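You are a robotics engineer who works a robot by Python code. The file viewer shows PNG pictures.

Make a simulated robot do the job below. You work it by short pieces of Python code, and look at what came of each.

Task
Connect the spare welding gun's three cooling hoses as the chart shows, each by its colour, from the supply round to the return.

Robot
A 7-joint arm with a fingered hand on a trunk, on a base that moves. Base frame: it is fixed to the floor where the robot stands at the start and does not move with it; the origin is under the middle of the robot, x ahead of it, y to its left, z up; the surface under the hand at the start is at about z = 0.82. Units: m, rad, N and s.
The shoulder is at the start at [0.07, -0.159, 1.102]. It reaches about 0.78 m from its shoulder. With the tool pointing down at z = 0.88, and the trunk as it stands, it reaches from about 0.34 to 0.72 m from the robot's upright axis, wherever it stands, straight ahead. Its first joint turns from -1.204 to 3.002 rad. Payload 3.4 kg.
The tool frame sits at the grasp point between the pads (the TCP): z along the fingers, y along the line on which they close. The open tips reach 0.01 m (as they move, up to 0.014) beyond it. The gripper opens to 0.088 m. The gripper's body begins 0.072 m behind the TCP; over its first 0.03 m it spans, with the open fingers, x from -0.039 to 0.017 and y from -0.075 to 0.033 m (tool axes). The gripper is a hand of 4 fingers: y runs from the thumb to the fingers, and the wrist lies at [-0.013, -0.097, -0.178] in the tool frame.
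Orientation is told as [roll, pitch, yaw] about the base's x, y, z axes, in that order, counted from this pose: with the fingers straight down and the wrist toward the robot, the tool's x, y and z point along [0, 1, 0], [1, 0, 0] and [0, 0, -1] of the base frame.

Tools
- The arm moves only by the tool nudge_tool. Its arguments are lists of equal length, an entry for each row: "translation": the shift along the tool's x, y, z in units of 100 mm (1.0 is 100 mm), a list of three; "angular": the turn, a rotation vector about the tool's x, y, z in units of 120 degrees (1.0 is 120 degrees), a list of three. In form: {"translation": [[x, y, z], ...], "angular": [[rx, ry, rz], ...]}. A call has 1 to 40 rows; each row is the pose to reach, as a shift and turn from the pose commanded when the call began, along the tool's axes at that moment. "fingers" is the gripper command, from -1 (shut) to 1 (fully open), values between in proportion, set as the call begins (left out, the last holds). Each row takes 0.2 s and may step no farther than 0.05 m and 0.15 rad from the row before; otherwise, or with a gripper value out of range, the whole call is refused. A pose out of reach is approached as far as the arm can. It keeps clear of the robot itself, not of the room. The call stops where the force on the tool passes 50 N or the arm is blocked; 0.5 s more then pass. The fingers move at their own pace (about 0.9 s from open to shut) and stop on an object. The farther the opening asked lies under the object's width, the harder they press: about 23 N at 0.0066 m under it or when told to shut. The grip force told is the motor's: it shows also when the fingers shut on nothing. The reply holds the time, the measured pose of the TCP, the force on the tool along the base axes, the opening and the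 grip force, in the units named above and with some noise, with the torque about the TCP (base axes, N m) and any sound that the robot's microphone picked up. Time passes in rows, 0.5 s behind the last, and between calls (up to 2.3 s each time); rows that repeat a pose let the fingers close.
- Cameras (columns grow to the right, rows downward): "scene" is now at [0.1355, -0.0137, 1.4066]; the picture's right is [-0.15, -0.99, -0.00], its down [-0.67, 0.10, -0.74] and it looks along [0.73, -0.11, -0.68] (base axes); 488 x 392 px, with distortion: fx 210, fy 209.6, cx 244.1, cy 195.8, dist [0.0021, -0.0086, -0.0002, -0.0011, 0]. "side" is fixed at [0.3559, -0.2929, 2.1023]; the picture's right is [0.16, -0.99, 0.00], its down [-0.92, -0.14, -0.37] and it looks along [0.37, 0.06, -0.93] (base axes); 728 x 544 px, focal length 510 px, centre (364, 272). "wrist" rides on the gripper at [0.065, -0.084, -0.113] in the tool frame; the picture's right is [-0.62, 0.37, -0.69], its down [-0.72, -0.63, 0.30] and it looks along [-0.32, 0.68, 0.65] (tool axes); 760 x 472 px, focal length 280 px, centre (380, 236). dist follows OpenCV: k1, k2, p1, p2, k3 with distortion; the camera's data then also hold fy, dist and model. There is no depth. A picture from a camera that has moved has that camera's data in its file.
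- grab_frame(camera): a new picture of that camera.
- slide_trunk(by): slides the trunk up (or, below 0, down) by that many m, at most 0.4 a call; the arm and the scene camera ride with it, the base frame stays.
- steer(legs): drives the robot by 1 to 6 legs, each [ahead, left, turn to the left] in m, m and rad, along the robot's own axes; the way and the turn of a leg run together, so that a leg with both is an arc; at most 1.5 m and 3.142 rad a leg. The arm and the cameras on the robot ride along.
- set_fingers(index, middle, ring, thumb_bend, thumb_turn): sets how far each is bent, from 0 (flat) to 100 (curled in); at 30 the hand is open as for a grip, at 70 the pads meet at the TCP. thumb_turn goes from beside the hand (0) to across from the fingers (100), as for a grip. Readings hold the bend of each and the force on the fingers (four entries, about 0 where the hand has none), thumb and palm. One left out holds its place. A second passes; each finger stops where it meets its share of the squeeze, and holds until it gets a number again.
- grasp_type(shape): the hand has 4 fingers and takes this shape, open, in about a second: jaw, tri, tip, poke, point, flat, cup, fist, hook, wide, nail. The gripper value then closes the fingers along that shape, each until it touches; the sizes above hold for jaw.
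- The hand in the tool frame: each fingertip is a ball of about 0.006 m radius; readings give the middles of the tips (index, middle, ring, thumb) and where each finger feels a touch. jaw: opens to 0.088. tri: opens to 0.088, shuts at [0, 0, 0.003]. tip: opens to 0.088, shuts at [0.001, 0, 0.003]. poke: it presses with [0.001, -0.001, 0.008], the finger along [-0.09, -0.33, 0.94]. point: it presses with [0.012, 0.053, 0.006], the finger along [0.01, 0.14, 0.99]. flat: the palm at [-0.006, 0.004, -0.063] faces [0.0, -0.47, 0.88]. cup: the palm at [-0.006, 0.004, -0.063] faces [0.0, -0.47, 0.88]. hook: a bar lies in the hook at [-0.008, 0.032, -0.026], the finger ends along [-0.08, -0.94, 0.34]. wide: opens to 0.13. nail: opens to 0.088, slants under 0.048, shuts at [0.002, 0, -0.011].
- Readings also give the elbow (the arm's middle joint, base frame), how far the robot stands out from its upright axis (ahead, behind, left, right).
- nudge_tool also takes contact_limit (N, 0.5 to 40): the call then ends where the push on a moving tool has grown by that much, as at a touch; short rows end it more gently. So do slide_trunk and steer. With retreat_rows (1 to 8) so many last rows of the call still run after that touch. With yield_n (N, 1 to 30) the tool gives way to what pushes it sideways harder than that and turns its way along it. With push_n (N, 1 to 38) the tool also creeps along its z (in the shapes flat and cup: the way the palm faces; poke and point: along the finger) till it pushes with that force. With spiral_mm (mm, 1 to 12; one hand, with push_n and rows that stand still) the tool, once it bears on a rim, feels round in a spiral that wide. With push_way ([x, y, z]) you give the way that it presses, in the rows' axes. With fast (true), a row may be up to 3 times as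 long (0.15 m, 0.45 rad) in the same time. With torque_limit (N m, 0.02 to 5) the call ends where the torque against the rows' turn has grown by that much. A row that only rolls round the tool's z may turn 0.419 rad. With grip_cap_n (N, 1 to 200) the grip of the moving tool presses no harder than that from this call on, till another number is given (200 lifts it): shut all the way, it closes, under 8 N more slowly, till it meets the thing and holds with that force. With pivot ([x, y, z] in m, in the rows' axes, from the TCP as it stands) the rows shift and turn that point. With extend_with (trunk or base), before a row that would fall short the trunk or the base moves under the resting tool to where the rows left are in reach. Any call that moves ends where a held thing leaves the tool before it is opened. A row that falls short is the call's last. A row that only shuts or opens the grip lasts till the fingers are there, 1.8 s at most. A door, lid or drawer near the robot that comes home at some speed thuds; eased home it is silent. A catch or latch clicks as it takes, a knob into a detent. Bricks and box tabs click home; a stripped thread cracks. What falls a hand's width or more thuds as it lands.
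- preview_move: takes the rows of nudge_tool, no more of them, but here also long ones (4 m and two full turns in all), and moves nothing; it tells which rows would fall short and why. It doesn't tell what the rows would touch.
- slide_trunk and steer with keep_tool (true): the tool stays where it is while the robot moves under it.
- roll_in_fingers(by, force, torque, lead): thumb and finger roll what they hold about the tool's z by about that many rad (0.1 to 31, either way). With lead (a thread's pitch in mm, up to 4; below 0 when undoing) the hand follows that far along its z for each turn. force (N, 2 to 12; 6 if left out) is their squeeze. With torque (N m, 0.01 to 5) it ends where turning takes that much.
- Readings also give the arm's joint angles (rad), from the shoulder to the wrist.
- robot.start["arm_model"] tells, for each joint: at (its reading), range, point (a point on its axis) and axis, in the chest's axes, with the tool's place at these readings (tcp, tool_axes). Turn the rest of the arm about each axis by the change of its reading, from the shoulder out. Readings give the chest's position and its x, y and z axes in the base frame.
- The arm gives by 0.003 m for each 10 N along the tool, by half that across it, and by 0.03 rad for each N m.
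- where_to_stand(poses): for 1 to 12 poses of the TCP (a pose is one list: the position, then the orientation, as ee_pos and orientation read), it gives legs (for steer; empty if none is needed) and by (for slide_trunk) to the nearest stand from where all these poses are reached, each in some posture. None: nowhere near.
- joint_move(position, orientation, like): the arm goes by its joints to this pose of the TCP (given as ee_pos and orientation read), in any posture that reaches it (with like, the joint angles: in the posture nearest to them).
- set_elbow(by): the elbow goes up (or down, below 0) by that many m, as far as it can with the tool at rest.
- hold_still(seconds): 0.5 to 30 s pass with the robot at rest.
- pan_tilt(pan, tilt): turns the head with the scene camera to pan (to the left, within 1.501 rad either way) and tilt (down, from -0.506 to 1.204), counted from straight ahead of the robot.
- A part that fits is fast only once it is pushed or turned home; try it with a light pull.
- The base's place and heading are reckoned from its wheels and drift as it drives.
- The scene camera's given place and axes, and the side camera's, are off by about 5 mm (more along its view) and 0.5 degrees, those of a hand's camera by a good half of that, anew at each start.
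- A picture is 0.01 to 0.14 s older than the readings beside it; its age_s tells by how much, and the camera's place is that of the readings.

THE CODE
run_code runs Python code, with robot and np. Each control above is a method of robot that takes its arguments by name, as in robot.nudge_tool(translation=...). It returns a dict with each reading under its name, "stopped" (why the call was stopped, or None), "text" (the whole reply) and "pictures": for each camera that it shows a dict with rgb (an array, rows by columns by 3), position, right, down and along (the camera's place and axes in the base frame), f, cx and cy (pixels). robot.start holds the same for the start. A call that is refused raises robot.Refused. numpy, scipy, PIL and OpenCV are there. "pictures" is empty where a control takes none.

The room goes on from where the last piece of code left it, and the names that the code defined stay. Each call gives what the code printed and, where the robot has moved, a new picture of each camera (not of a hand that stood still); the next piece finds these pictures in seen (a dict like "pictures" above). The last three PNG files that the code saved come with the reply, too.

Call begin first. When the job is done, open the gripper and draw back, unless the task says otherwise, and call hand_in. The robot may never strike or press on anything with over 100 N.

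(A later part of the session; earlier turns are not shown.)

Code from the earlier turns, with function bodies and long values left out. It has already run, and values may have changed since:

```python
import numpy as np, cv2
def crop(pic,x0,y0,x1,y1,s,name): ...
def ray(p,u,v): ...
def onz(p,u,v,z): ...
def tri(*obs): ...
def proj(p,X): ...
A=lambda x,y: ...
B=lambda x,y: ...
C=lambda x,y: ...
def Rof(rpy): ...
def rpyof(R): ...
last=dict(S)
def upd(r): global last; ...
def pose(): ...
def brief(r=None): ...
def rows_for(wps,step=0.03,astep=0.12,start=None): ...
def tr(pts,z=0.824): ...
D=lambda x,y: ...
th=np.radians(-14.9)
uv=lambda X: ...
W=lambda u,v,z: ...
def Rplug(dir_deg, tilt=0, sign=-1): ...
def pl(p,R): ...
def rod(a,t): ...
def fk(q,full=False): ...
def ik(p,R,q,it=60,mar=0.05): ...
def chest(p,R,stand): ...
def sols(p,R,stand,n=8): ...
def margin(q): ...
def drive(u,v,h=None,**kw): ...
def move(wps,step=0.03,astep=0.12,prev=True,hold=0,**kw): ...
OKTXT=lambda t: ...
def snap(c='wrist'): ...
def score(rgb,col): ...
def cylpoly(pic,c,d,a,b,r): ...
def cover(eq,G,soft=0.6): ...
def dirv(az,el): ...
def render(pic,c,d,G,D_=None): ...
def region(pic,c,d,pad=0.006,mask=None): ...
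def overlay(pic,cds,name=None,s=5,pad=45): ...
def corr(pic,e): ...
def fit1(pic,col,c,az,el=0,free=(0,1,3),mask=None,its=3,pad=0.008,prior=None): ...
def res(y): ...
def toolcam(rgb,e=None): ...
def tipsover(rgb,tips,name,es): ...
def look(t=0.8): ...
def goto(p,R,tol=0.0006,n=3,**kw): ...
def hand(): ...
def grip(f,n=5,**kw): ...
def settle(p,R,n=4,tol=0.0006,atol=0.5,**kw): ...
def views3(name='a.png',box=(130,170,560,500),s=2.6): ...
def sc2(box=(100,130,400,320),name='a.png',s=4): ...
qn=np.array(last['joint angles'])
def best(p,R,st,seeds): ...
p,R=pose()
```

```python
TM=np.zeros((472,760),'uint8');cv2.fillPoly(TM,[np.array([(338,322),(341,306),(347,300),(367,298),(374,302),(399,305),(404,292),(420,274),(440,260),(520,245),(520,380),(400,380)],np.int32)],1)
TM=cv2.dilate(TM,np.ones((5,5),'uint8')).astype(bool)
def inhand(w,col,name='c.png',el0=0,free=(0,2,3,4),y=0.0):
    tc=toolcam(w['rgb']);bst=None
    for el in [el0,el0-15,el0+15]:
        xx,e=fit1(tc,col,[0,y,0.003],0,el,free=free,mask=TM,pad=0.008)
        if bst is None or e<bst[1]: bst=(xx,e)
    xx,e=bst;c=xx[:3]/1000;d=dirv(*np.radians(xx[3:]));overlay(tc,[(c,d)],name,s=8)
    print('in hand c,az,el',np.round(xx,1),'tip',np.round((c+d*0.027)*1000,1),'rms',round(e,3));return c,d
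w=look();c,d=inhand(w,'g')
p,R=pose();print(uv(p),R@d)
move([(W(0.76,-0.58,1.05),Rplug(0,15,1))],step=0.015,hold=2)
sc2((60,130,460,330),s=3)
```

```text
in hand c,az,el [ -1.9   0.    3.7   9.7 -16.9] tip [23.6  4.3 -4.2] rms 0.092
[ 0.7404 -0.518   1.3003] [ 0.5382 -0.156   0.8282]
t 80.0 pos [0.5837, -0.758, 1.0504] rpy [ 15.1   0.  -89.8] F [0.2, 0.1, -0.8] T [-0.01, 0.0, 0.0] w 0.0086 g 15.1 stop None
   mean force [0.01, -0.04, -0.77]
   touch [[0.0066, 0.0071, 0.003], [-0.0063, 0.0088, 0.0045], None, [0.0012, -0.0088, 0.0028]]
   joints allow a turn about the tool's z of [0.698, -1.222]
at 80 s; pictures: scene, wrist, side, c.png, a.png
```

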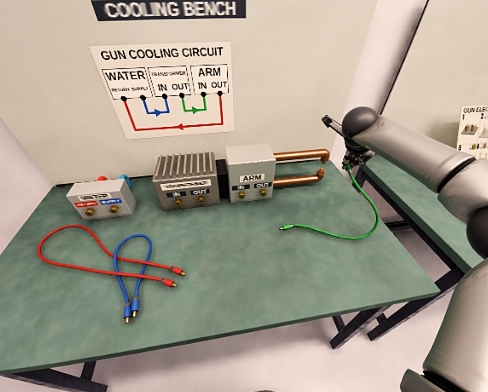

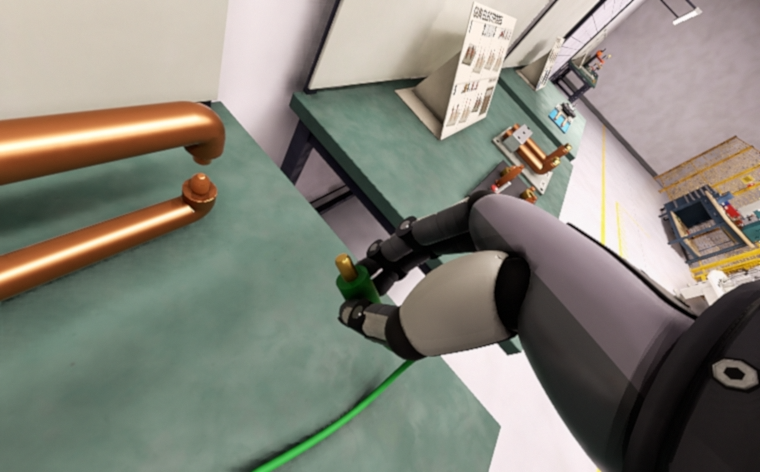

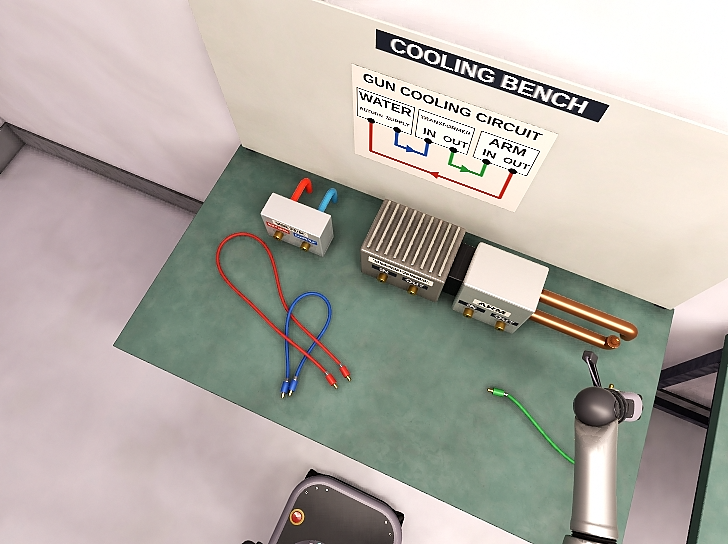

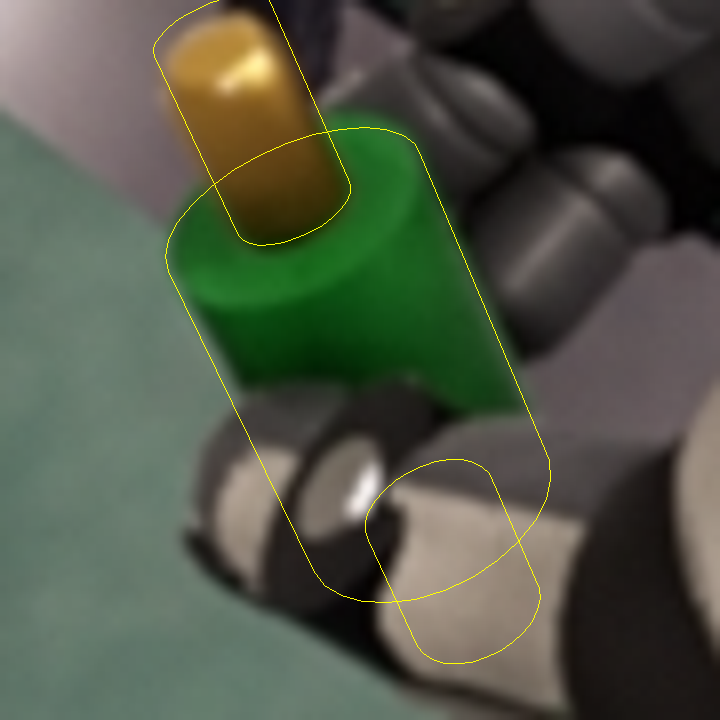

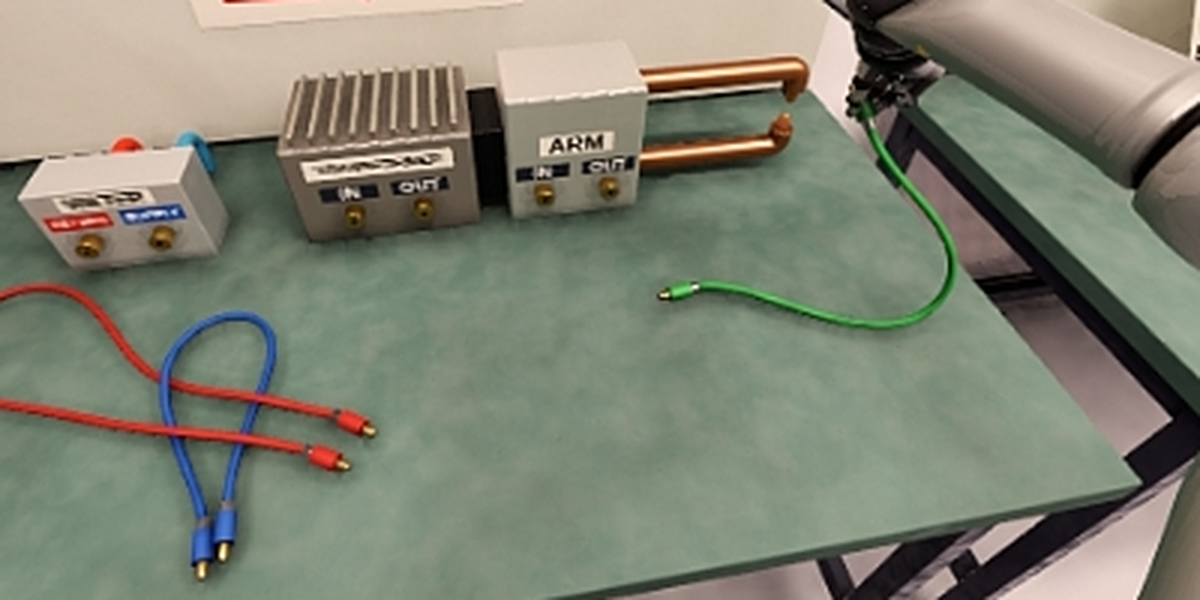

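```python
move([(W(0.78,-0.54,0.90),Rplug(0,-10,1))],step=0.012,hold=2)
w=look();c,d=inhand(w,'g',el0=-25,free=(0,2,4))
move([(W(0.78,-0.53,0.833),Rplug(0,-15,1))],step=0.006,hold=1,contact_limit=3)
sc2((60,130,460,330),s=3)
```

```text
t 83.9 pos [0.6177, -0.722, 0.8983] rpy [-10.1   0.  -90.2] F [-0.4, -0.1, 0.0] T [0.0, -0.01, -0.04] w 0.0092 g 15.2 stop None
   mean force [0.14, -0.14, -0.34]
   touch [[0.0075, 0.0086, 0.0032], [-0.0067, 0.0068, 0.0045], None, [0.0014, -0.0085, 0.0026]]
   joints allow a turn about the tool's z of [0.0, -1.222]
in hand c,az,el [ -1.2   0.    2.3   0.  -24.4] tip [23.4  0.  -8.9] rms 0.131
PREVIEW: would fall short: row 11, 12, 13 (row 11: the arm is stretched; short by 0.004 m and 0.0 rad; the last pose is in reach with the trunk moved by -0.05 m; with extend_with the robot looks for a place from which the rows are in reach)
fingertips at the last pose, as now bent (base frame): [[0.623, -0.723, 0.829], [0.608, -0.723, 0.834], [0.61, -0.708, 0.893], [0.615, -0.7, 0.832]]
Traceback (most recent call last):
  File "code25", line 4, in <module>
    move([(W(0.78,-0.53,0.833),Rplug(0,-15,1))],step=0.006,hold=1,contact_limit=3)
    ~~~~^^^^^^^^^^^^^^^^^^^^^^^^^^^^^^^^^^^^^^^^^^^^^^^^^^^^^^^^^^^^^^^^^^^^^^^^^^
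  File "code7", line 16, in move
    if 'short' in pv['text'] and not OKTXT(pv['text']): print('PREVIEW:',pv['text']);raise RuntimeError('falls short')
                                                                                     ^^^^^^^^^^^^^^^^^^^^^^^^^^^^^^^^^
RuntimeError: falls short
at 85 s; pictures: scene, wrist, side, c.png
```

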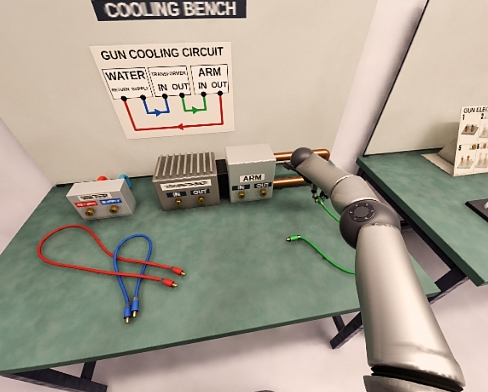

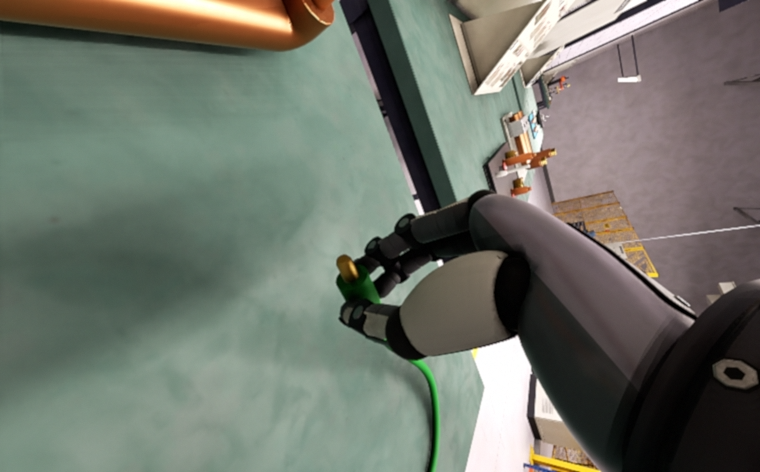

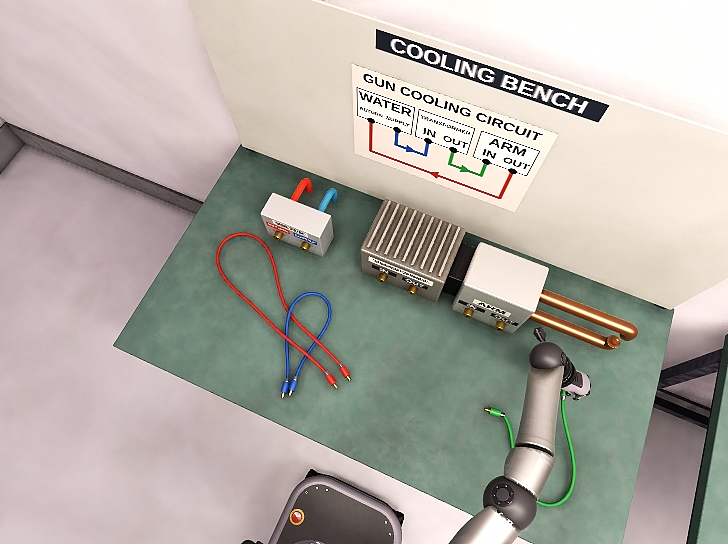

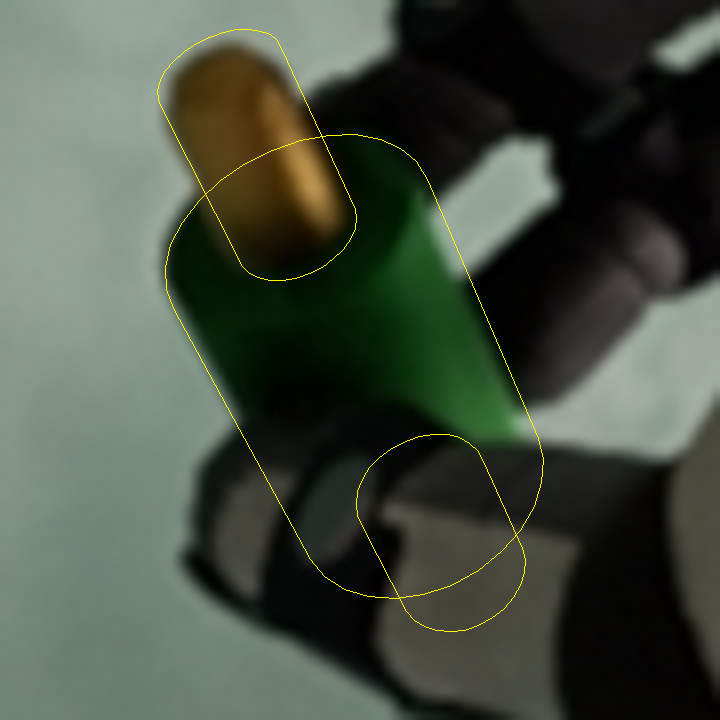

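```python
upd(robot.slide_trunk(by=-0.045));brief()
upd(robot.hold_still(seconds=0.5))
move([(W(0.77,-0.53,0.834),Rplug(0,-12,1))],step=0.004,hold=1,contact_limit=3)
grip(-0.2,5)
p,R=pose();move([(p+[0,0,0.05],R),(W(0.68,-0.5,1.05),Rplug(20,15,1))],step=0.015)
sc2((60,130,460,330),s=3)
```

```text
t 86.6 pos [0.6176, -0.722, 0.8543] rpy [-10.1   0.  -90.2] F [0.7, 0.5, -0.5] T [0.01, -0.01, 0.0] w 0.0088 g 15.0 stop None
   touch [[0.0084, 0.0085, 0.0032], [-0.0067, 0.0084, 0.0052], None, [0.0007, -0.0079, 0.0026]]
t 89.0 pos [0.6089, -0.7086, 0.8348] rpy [-11.9  -0.3 -90.2] F [-0.8, -1.9, 3.3] T [-0.03, 0.04, 0.02] w 0.0087 g 15.0 stop None
   touch [[0.0093, 0.0078, 0.0027], [-0.0062, 0.0077, 0.0049], None, [0.0009, -0.0081, 0.0031]]
   joints allow a turn about the tool's z of [0.175, -1.222]
t 91.0 pos [0.6078, -0.7092, 0.8345] rpy [-11.9  -0.2 -90.2] F [0.2, 0.8, 0.4] T [0.0, 0.05, -0.04] w 0.0366 g 0.2 stop None
   mean force [-0.06, -0.27, 0.49]
   joints allow a turn about the tool's z of [0.175, -1.222]
t 94.9 pos [0.527, -0.6597, 1.0515] rpy [ 15.2   0.1 -69.8] F [-0.1, 0.1, 0.3] T [0.0, 0.0, 0.01] w 0.0366 g 0.1 stop None
   joints allow a turn about the tool's z of [1.745, -1.047]
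at 95 s; pictures: scene, wrist, side, a.png
```

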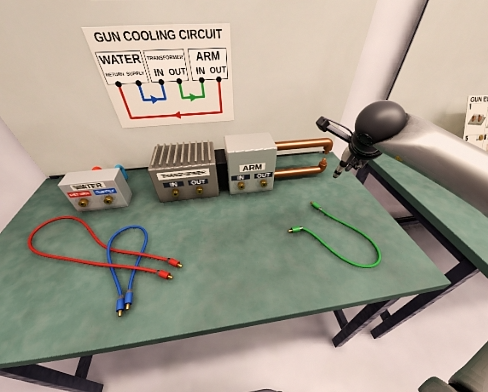

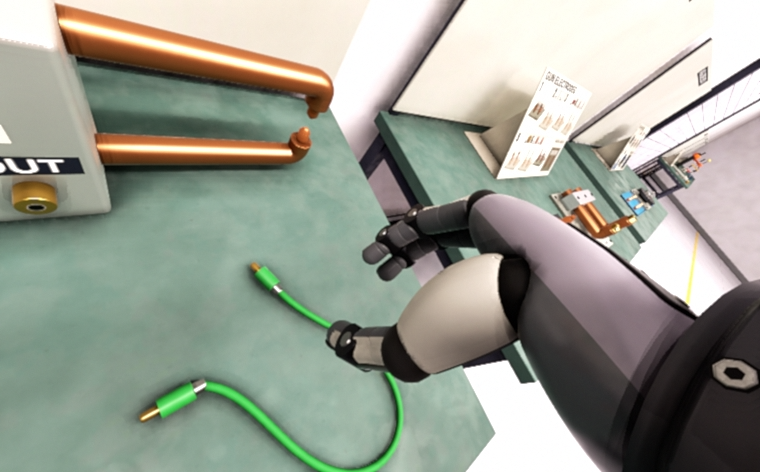

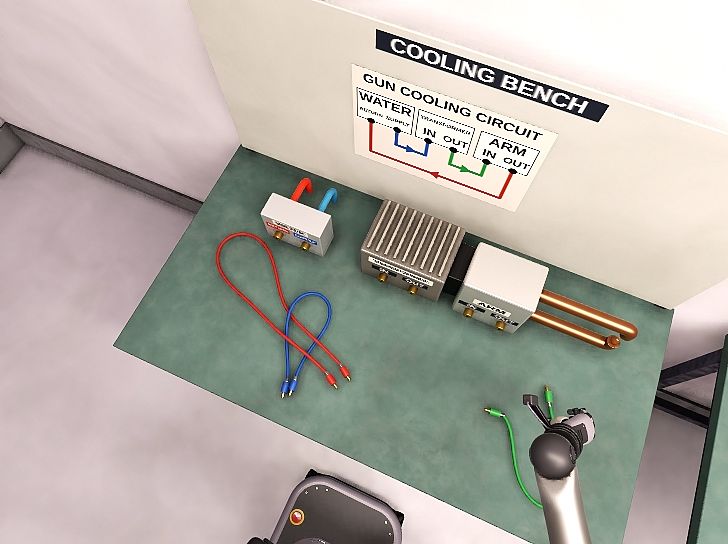

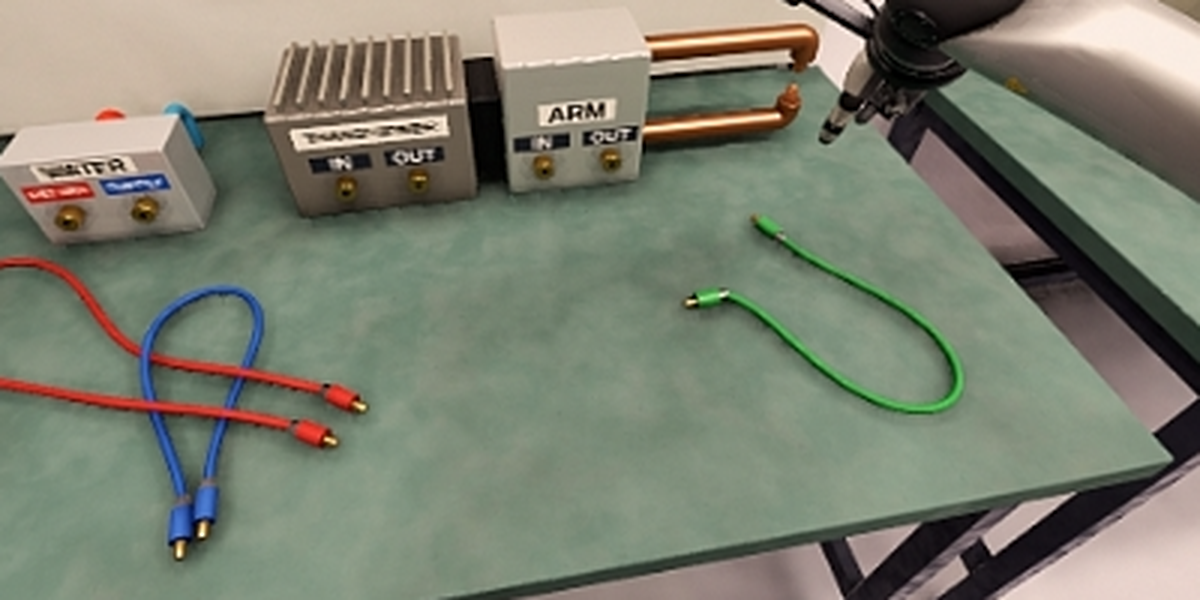

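```python
move([(W(0.66,-0.38,1.05),Rplug(75,0,1))])
drive(0.19,0.22)
sd=snap('side')
for q in [(288,315),(292,300),(303,293),(316,294),(327,302),(330,315),(322,332)]: print(q,uv(onz(sd,*q,0.826)))
move([(W(0.75,0.10,0.93),Rplug(75,0,1))],hold=1)
w=look();crop(w,130,150,530,472,3,'a.png')
```

```text
t 97.2 pos [0.5405, -0.5382, 1.0504] rpy [ -0.2   0.1 -14.8] F [0.4, -1.1, 1.4] T [-0.01, 0.01, 0.01] w 0.0366 g 0.0 stop None
   joints allow a turn about the tool's z of [2.443, -0.524]
robot [0.1906 0.2101] -14.839606893888321 None
(288, 315) [0.6956 0.1477 0.826 ]
(292, 300) [0.7367 0.1568 0.826 ]
(303, 293) [0.766 0.139 0.826]
(316, 294) [0.7774 0.1062 0.826 ]
(327, 302) [0.7691 0.07   0.826 ]
(330, 315) [0.74   0.0475 0.826 ]
(322, 332) [0.6904 0.0468 0.826 ]
t 101.8 pos [0.7507, -0.0958, 0.9318] rpy [  0.    0.2 -15. ] F [-1.2, 0.1, 0.3] T [0.02, 0.03, -0.02] w 0.0366 g 0.0 stop None
   joints allow a turn about the tool's z of [2.269, -0.524]
at 103 s; pictures: scene, wrist, side, a.png
```

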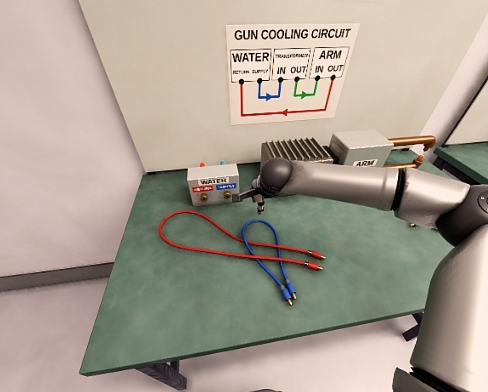

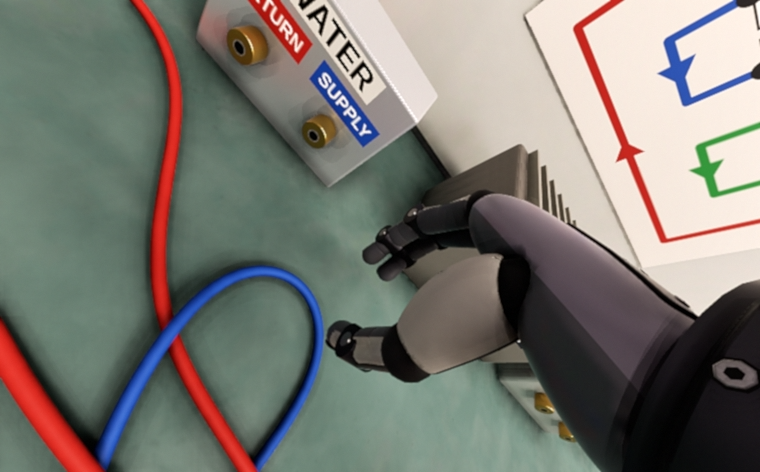

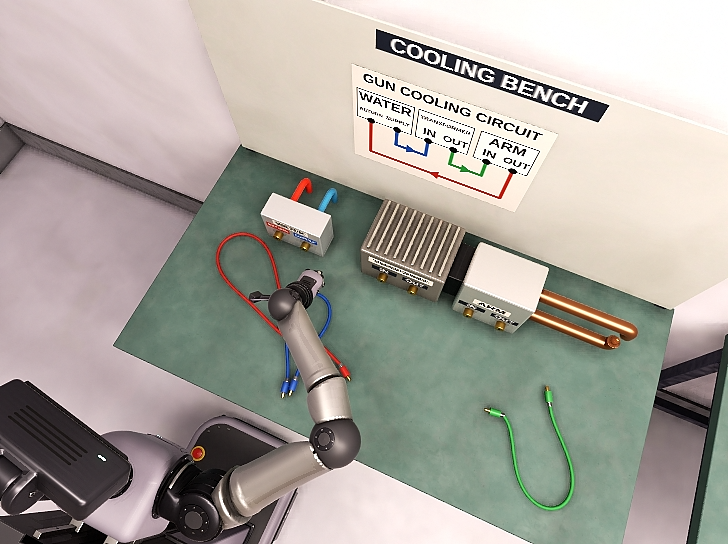

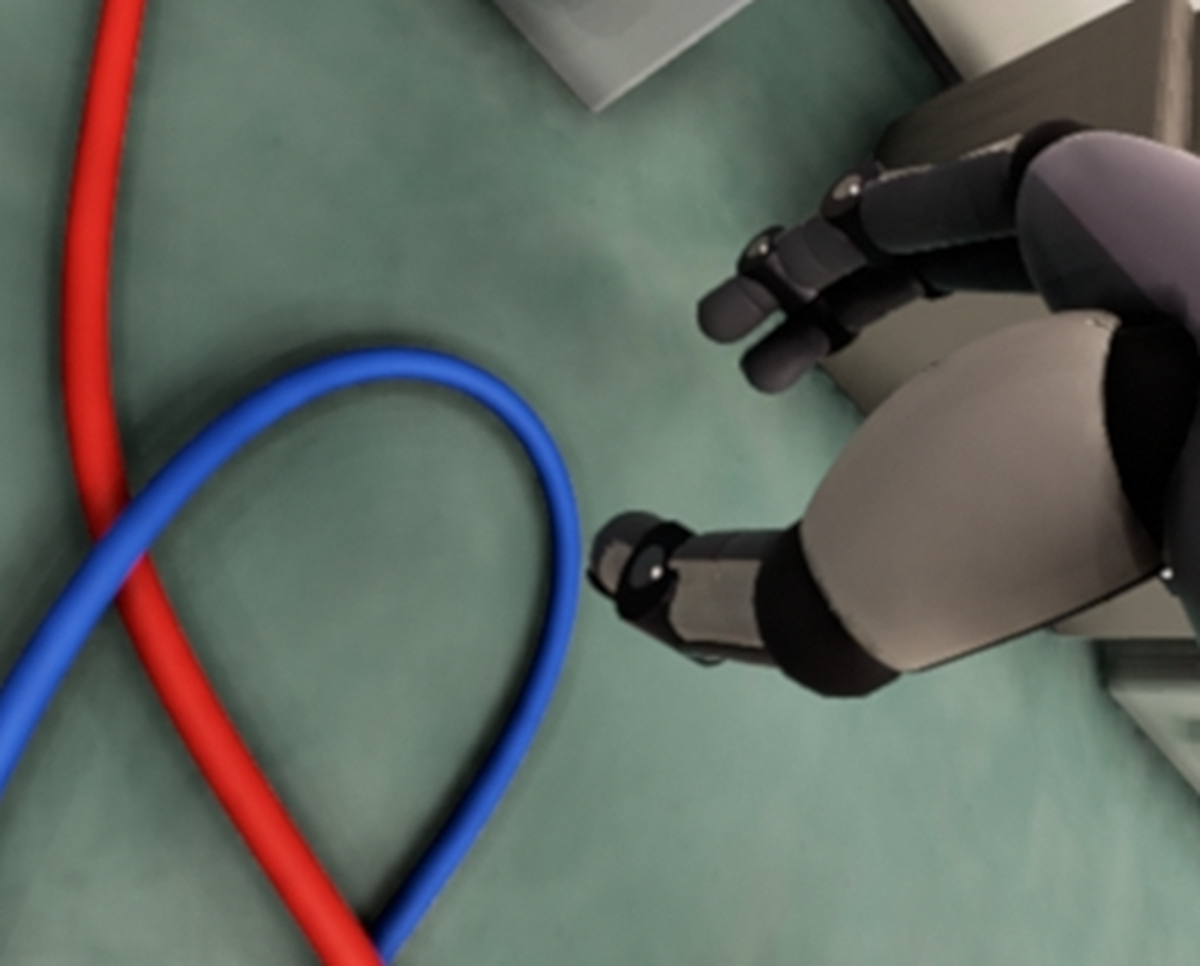

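```python
wa=w
move([(W(0.78,0.06,0.88),Rplug(75,0,1))],hold=1)
wb=look()
pts=[(260,410),(330,373),(400,362),(470,381),(525,425),(555,490),(565,560),(545,680)]
sb=score(wb['rgb'],'b')
from scipy.ndimage import distance_transform_edt,map_coordinates
dt=distance_transform_edt(sb>0.5)
for q in pts:
    zs=np.arange(0.815,0.845,0.0005);X=np.array([onz(wa,130+q[0]/3,150+q[1]/3,z) for z in zs]);pp=proj(wb,X)-0.5
    v=map_coordinates(dt,[pp[:,1],pp[:,0]],order=1);k=(v**3@np.arange(len(zs)))/max((v**3).sum(),1e-9)
    print(q,uv(X[int(round(k))]),round(v.max(),1),uv(onz(wa,130+q[0]/3,150+q[1]/3,0.8247)))
```

```text
t 103.6 pos [0.7692, -0.1433, 0.8798] rpy [ -0.1  -0.3 -15. ] F [-0.6, -0.8, 0.3] T [-0.01, -0.01, 0.02] w 0.0366 g 0.1 stop None
   joints allow a turn about the tool's z of [2.094, -0.524]
(260, 410) [0.7383 0.1476 0.835 ] 10.4 [0.7416 0.1468 0.8247]
(330, 373) [0.756  0.142  0.8315] 9.3 [0.7587 0.1412 0.8247]
(400, 362) [0.7697 0.1313 0.8315] 8.0 [0.7728 0.1302 0.8247]
(470, 381) [0.7785 0.114  0.832 ] 7.1 [0.7822 0.1123 0.8247]
(525, 425) [0.7813 0.093  0.829 ] 6.9 [0.7835 0.0915 0.8247]
(555, 490) [0.7752 0.0723 0.824 ] 6.5 [0.7749 0.0726 0.8247]
(565, 560) [0.7615 0.0582 0.8245] 7.0 [0.7614 0.0583 0.8247]
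(545, 680) [0.7317 0.0491 0.8315] 7.9 [0.7336 0.0453 0.8247]
at 104 s; pictures: scene, wrist, side
```

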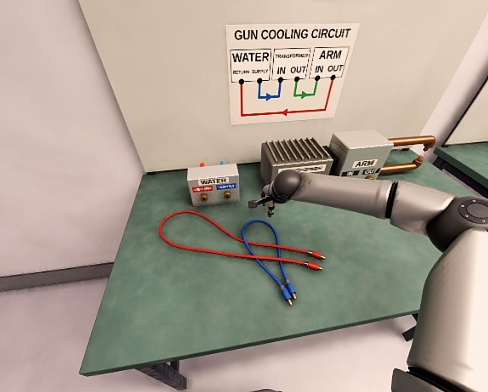

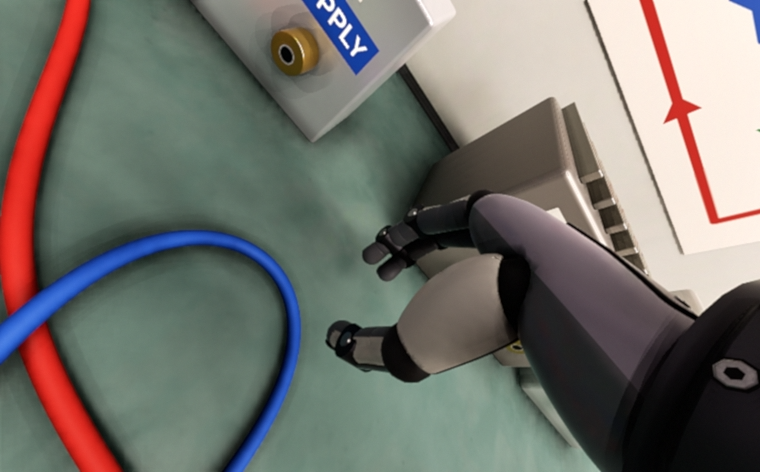

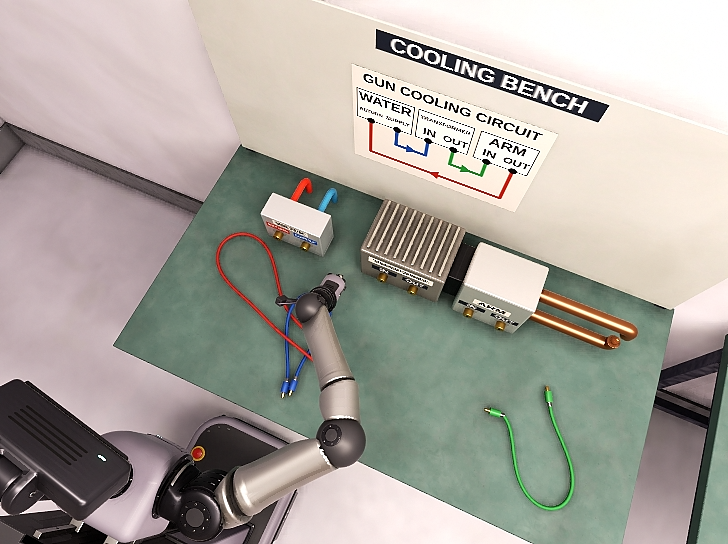

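```python
Rg=Rplug(81,0,1)
move([(W(0.780,0.102,0.855),Rg)],hold=2,fingers=-0.35)
upd(robot.hold_still(seconds=0.5))
move([(W(0.780,0.102,0.8315),Rg)],step=0.006,hold=1,contact_limit=4)
grip(-1,7,grip_cap_n=15);hand()
p,R=pose()
move([(p+[0,0,0.04],R)],step=0.008,hold=2);hand()
w=look();crop(w,230,170,480,400,4,'b.png')
```

```text
t 105.5 pos [0.7795, -0.1027, 0.8531] rpy [-0.1  0.1 -8.9] F [0.7, 0.5, 1.1] T [0.0, -0.06, 0.0] w 0.0272 g 0.0 stop None
   mean force [-0.15, 0.27, 0.09]
   joints allow a turn about the tool's z of [2.094, -0.349]
t 107.3 pos [0.7803, -0.1008, 0.833] rpy [-0.1  0.1 -8.9] F [-0.5, 0.2, -0.3] T [0.01, 0.0, 0.01] w 0.0281 g 0.1 stop None
   joints allow a turn about the tool's z of [2.094, -0.524]
t 110.2 pos [0.7794, -0.0997, 0.8333] rpy [-0.1  0.1 -8.9] F [-0.4, 1.6, 2.6] T [0.01, 0.01, 0.04] w 0.0 g 14.8 stop None
   mean force [0.25, 0.16, 1.47]
   joints allow a turn about the tool's z of [2.094, -0.524]
tips [[0.0091, 0.0009, 0.0035], [-0.0083, 0.0038, 0.0051], [-0.0207, -0.005, -0.0526], [0.0003, -0.0081, 0.0042]] ff [0.1, 0.0, 0.1, 0.0, 0.1, 0.0] touch None q [1.892, 0.698, 0.986, 1.667, 1.175, 0.784, -2.035]
t 112.2 pos [0.7809, -0.1017, 0.8705] rpy [-0.1  0.1 -8.9] F [0.0, -0.6, 0.3] T [-0.04, 0.03, 0.01] w 0.0 g 15.1 stop None
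   mean force [-0.11, -0.01, 0.26]
   joints allow a turn about the tool's z of [2.094, -0.349]
tips [[0.0063, -0.0014, 0.0013], [-0.0071, 0.0018, 0.0028], [-0.0207, -0.0038, -0.0531], [0.0002, 0.0017, 0.0004]] ff [0.0, 0.1, 0.0, 0.0, 0.0, 0.0] touch None q [1.972, 0.712, 1.005, 1.677, 1.276, 0.836, -2.11]
at 113 s; pictures: scene, wrist, side, b.png
```

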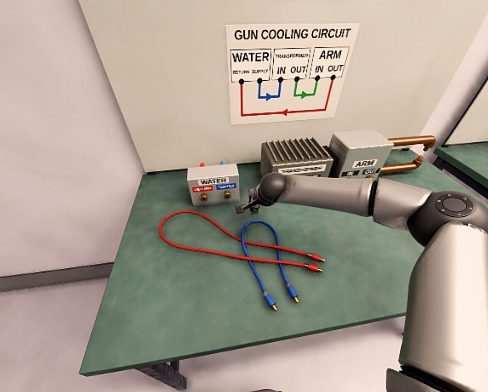

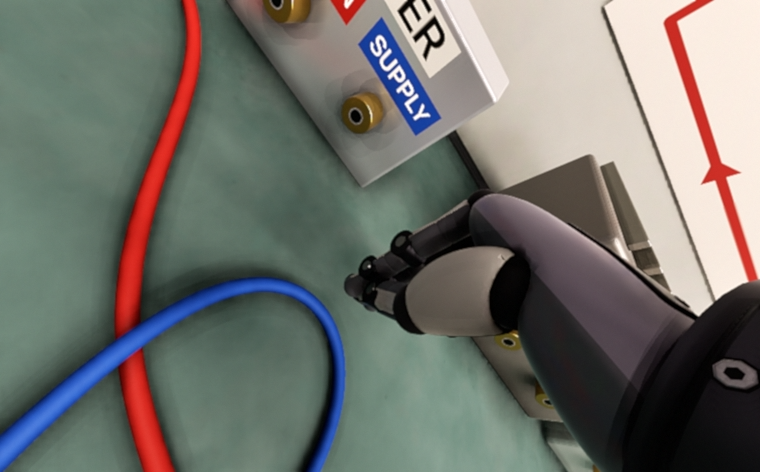

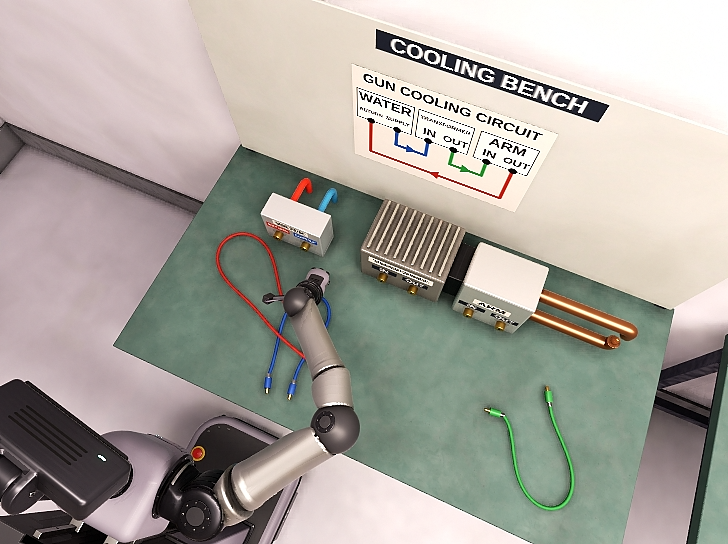

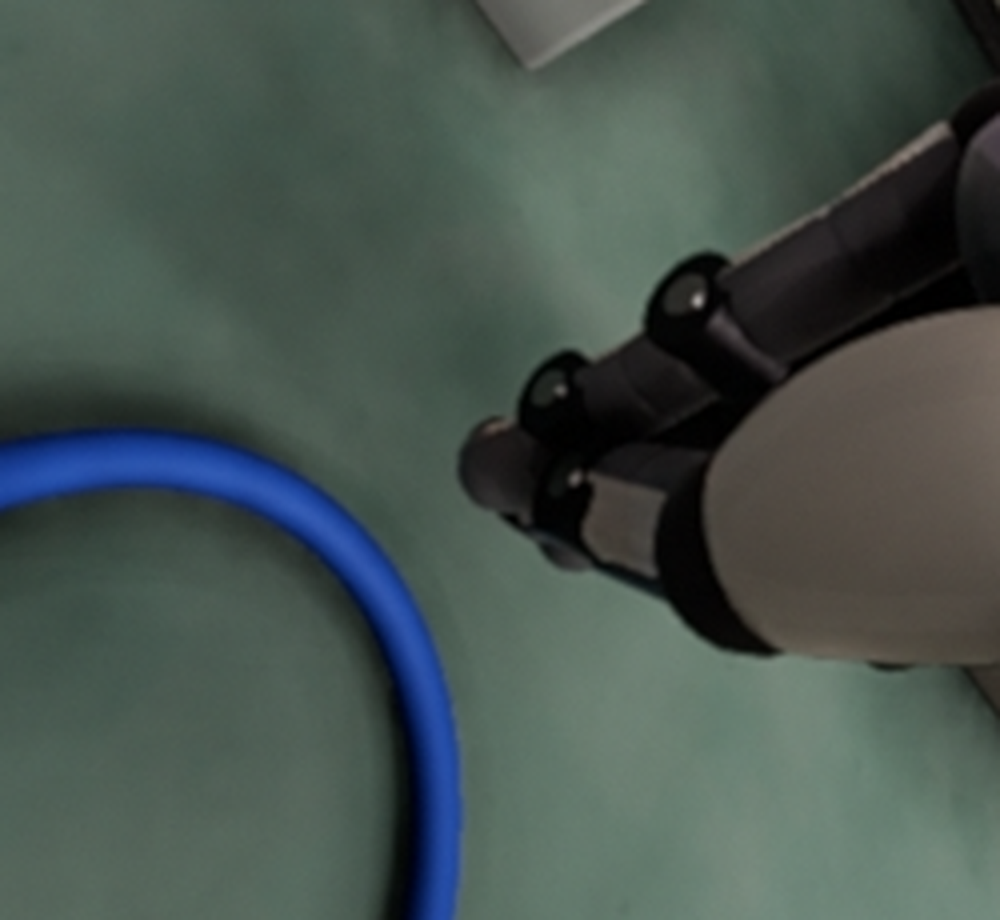

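```python
grip(-0.45,4)
w=look()
for q in [(270,286),(296,292),(315,305),(328,322),(336,345)]: print(uv(onz(w,*q,0.826)))
```

```text
t 117.1 pos [0.781, -0.1017, 0.8704] rpy [-0.1  0.1 -8.9] F [0.0, -0.4, 0.2] T [0.02, -0.01, 0.02] w 0.0242 g 0.1 stop None
   mean force [-0.01, 0.11, 0.08]
   joints allow a turn about the tool's z of [2.094, -0.349]
[0.7659 0.1309 0.826 ]
[0.7753 0.1172 0.826 ]
[0.7789 0.1024 0.826 ]
[0.7778 0.0882 0.826 ]
[0.7714 0.0742 0.826 ]
at 118 s; pictures: scene, wrist, side
```

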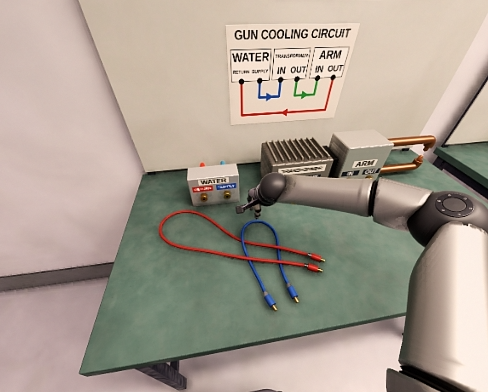

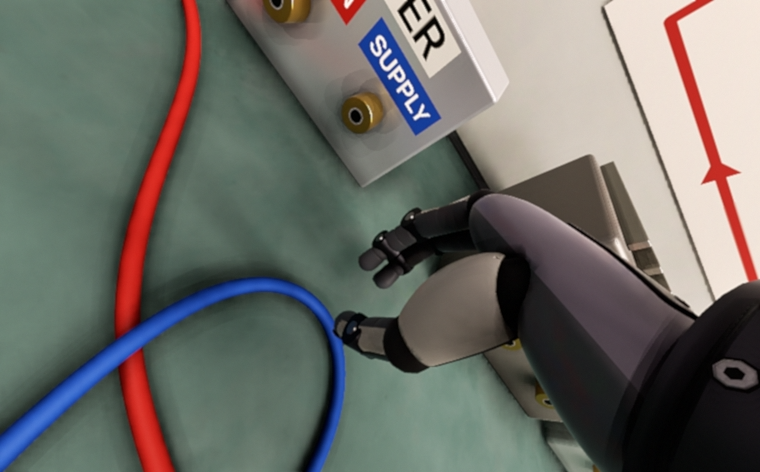

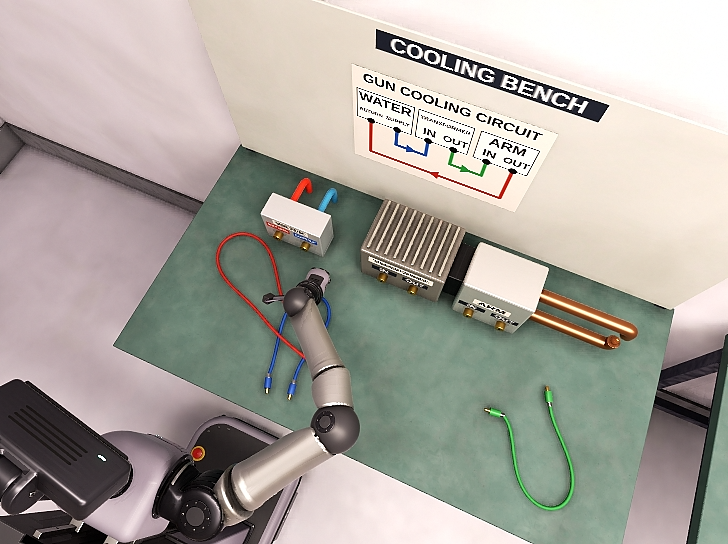

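```python
Rg=Rplug(78,0,1)
move([(W(0.778,0.099,0.840),Rg)],step=0.01,hold=2)
upd(robot.hold_still(seconds=0.5))
move([(W(0.778,0.099,0.825),Rg)],step=0.002,contact_limit=3.5)
upd(robot.hold_still(seconds=0.5));brief();hand()
grip(-1,7,grip_cap_n=8);hand()
w=look();crop(w,230,170,480,400,4,'b.png')
```

```text
t 119.2 pos [0.7771, -0.1037, 0.8441] rpy [  0.3   0.2 -12. ] F [-0.1, 0.5, 0.5] T [0.01, -0.03, -0.01] w 0.0242 g 0.0 stop None
   mean force [-0.06, 0.15, -0.59]
   joints allow a turn about the tool's z of [2.094, -0.524]
t 122.1 pos [0.7764, -0.1052, 0.8313] rpy [  0.3   0.2 -12. ] F [-0.3, -0.3, -1.3] T [-0.01, 0.02, 0.0] w 0.025 g 0.0 stop stopped in row 9: the force on the tool changed by as much as was asked; the commanded pose now lies on the row's line, as far along as the tool got
   joints allow a turn about the tool's z of [2.094, -0.524]
   stopped in row 9 the force on the tool changed by as much as was asked; the commanded pose now lies on the row's line, as far along as the tool got
t 122.6 pos [0.7765, -0.1051, 0.8312] rpy [  0.3   0.2 -12. ] F [0.4, -0.7, 0.3] T [0.03, 0.02, -0.02] w 0.0256 g 0.0 stop None
   mean force [-0.16, -0.22, -0.1]
tips [[0.0069, 0.0175, 0.003], [-0.0073, 0.0181, 0.0028], [-0.0209, -0.0059, -0.046], [0.0, -0.0188, 0.0019]] ff [0.1, 0.1, 0.0, 0.1, 0.1, 0.1] touch None q [1.899, 0.7, 0.977, 1.677, 1.157, 0.808, -1.969]
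t 124.6 pos [0.7787, -0.1041, 0.8323] rpy [  0.3   0.  -11.9] F [1.0, 1.2, 6.4] T [0.02, 0.02, 0.01] w 0.0 g 7.8 stop None
   mean force [0.75, -0.44, 2.86]
   joints allow a turn about the tool's z of [2.094, -0.524]
tips [[0.0071, 0.0025, 0.003], [-0.0056, 0.0032, 0.0048], [-0.0209, -0.0053, -0.0478], [-0.0008, -0.0111, 0.0044]] ff [0.0, 0.0, 0.0, 0.0, 0.1, 0.0] touch None q [1.901, 0.7, 0.979, 1.677, 1.157, 0.808, -1.969]
at 126 s; pictures: scene, wrist, side, b.png
```

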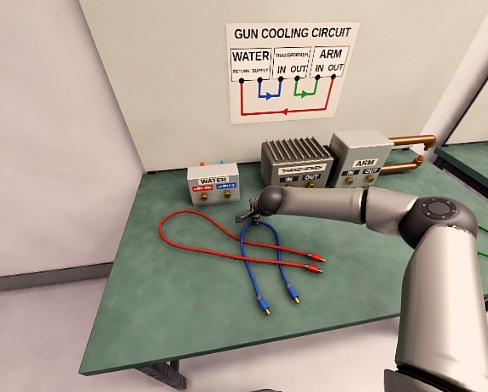

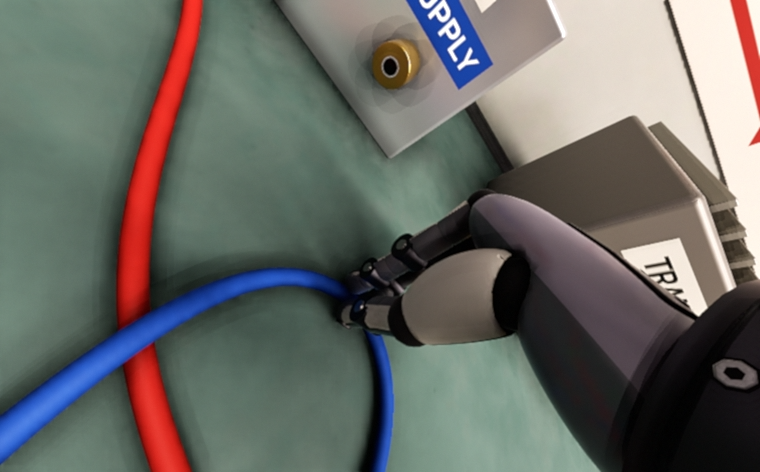

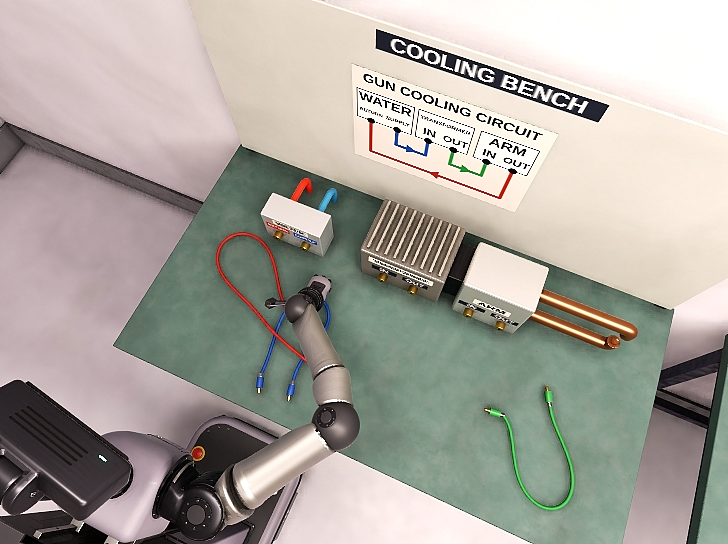

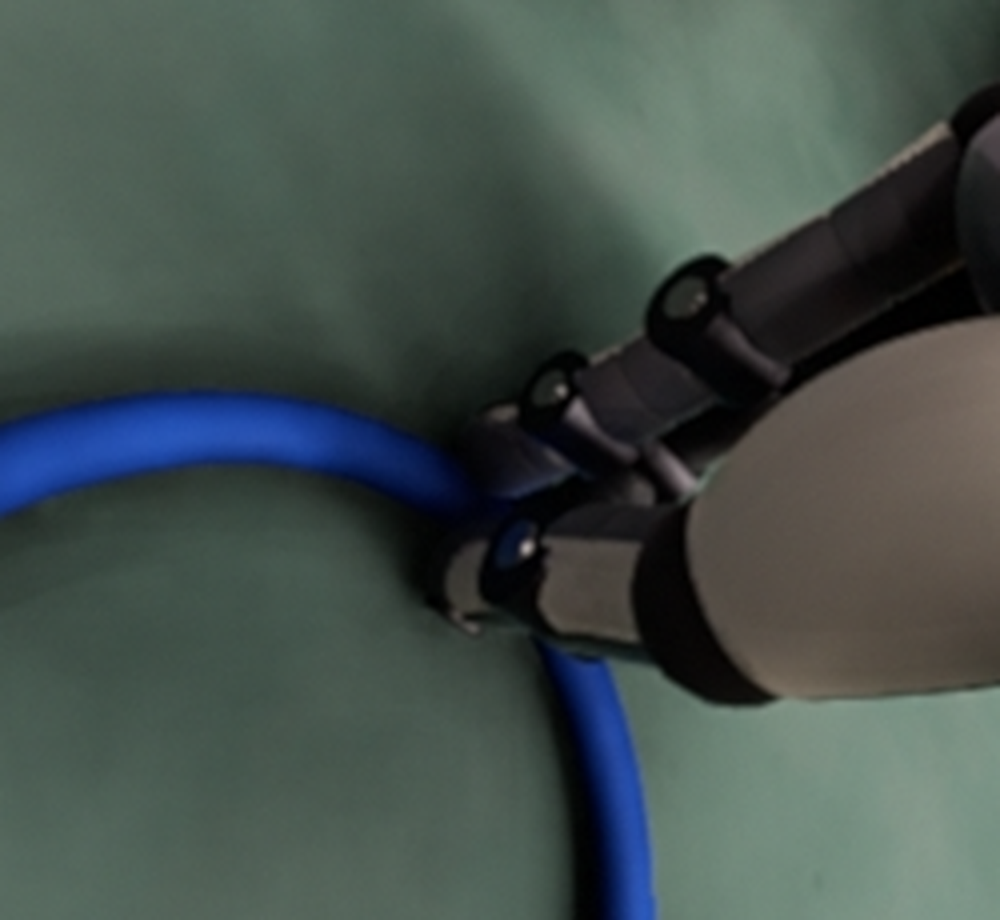

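```python
p,R=pose()
move([(p+[0,0,0.04],R)],step=0.004,hold=2);hand()
w=look();crop(w,230,170,480,400,4,'b.png')
```

```text
t 128.3 pos [0.7775, -0.1035, 0.8704] rpy [  0.3   0.1 -11.9] F [0.3, 0.4, -1.0] T [-0.01, 0.02, -0.03] w 0.0 g 7.7 stop None
   mean force [0.04, -0.05, 0.34]
   joints allow a turn about the tool's z of [2.094, -0.524]
tips [[0.0071, 0.0025, 0.003], [-0.0079, 0.002, 0.004], [-0.0214, -0.0036, -0.0555], [-0.0008, -0.0111, 0.0044]] ff [0.1, 0.0, 0.1, 0.1, 0.0, 0.0] touch None q [1.983, 0.716, 0.997, 1.695, 1.257, 0.86, -2.039]
at 129 s; pictures: scene, wrist, side, b.png
```

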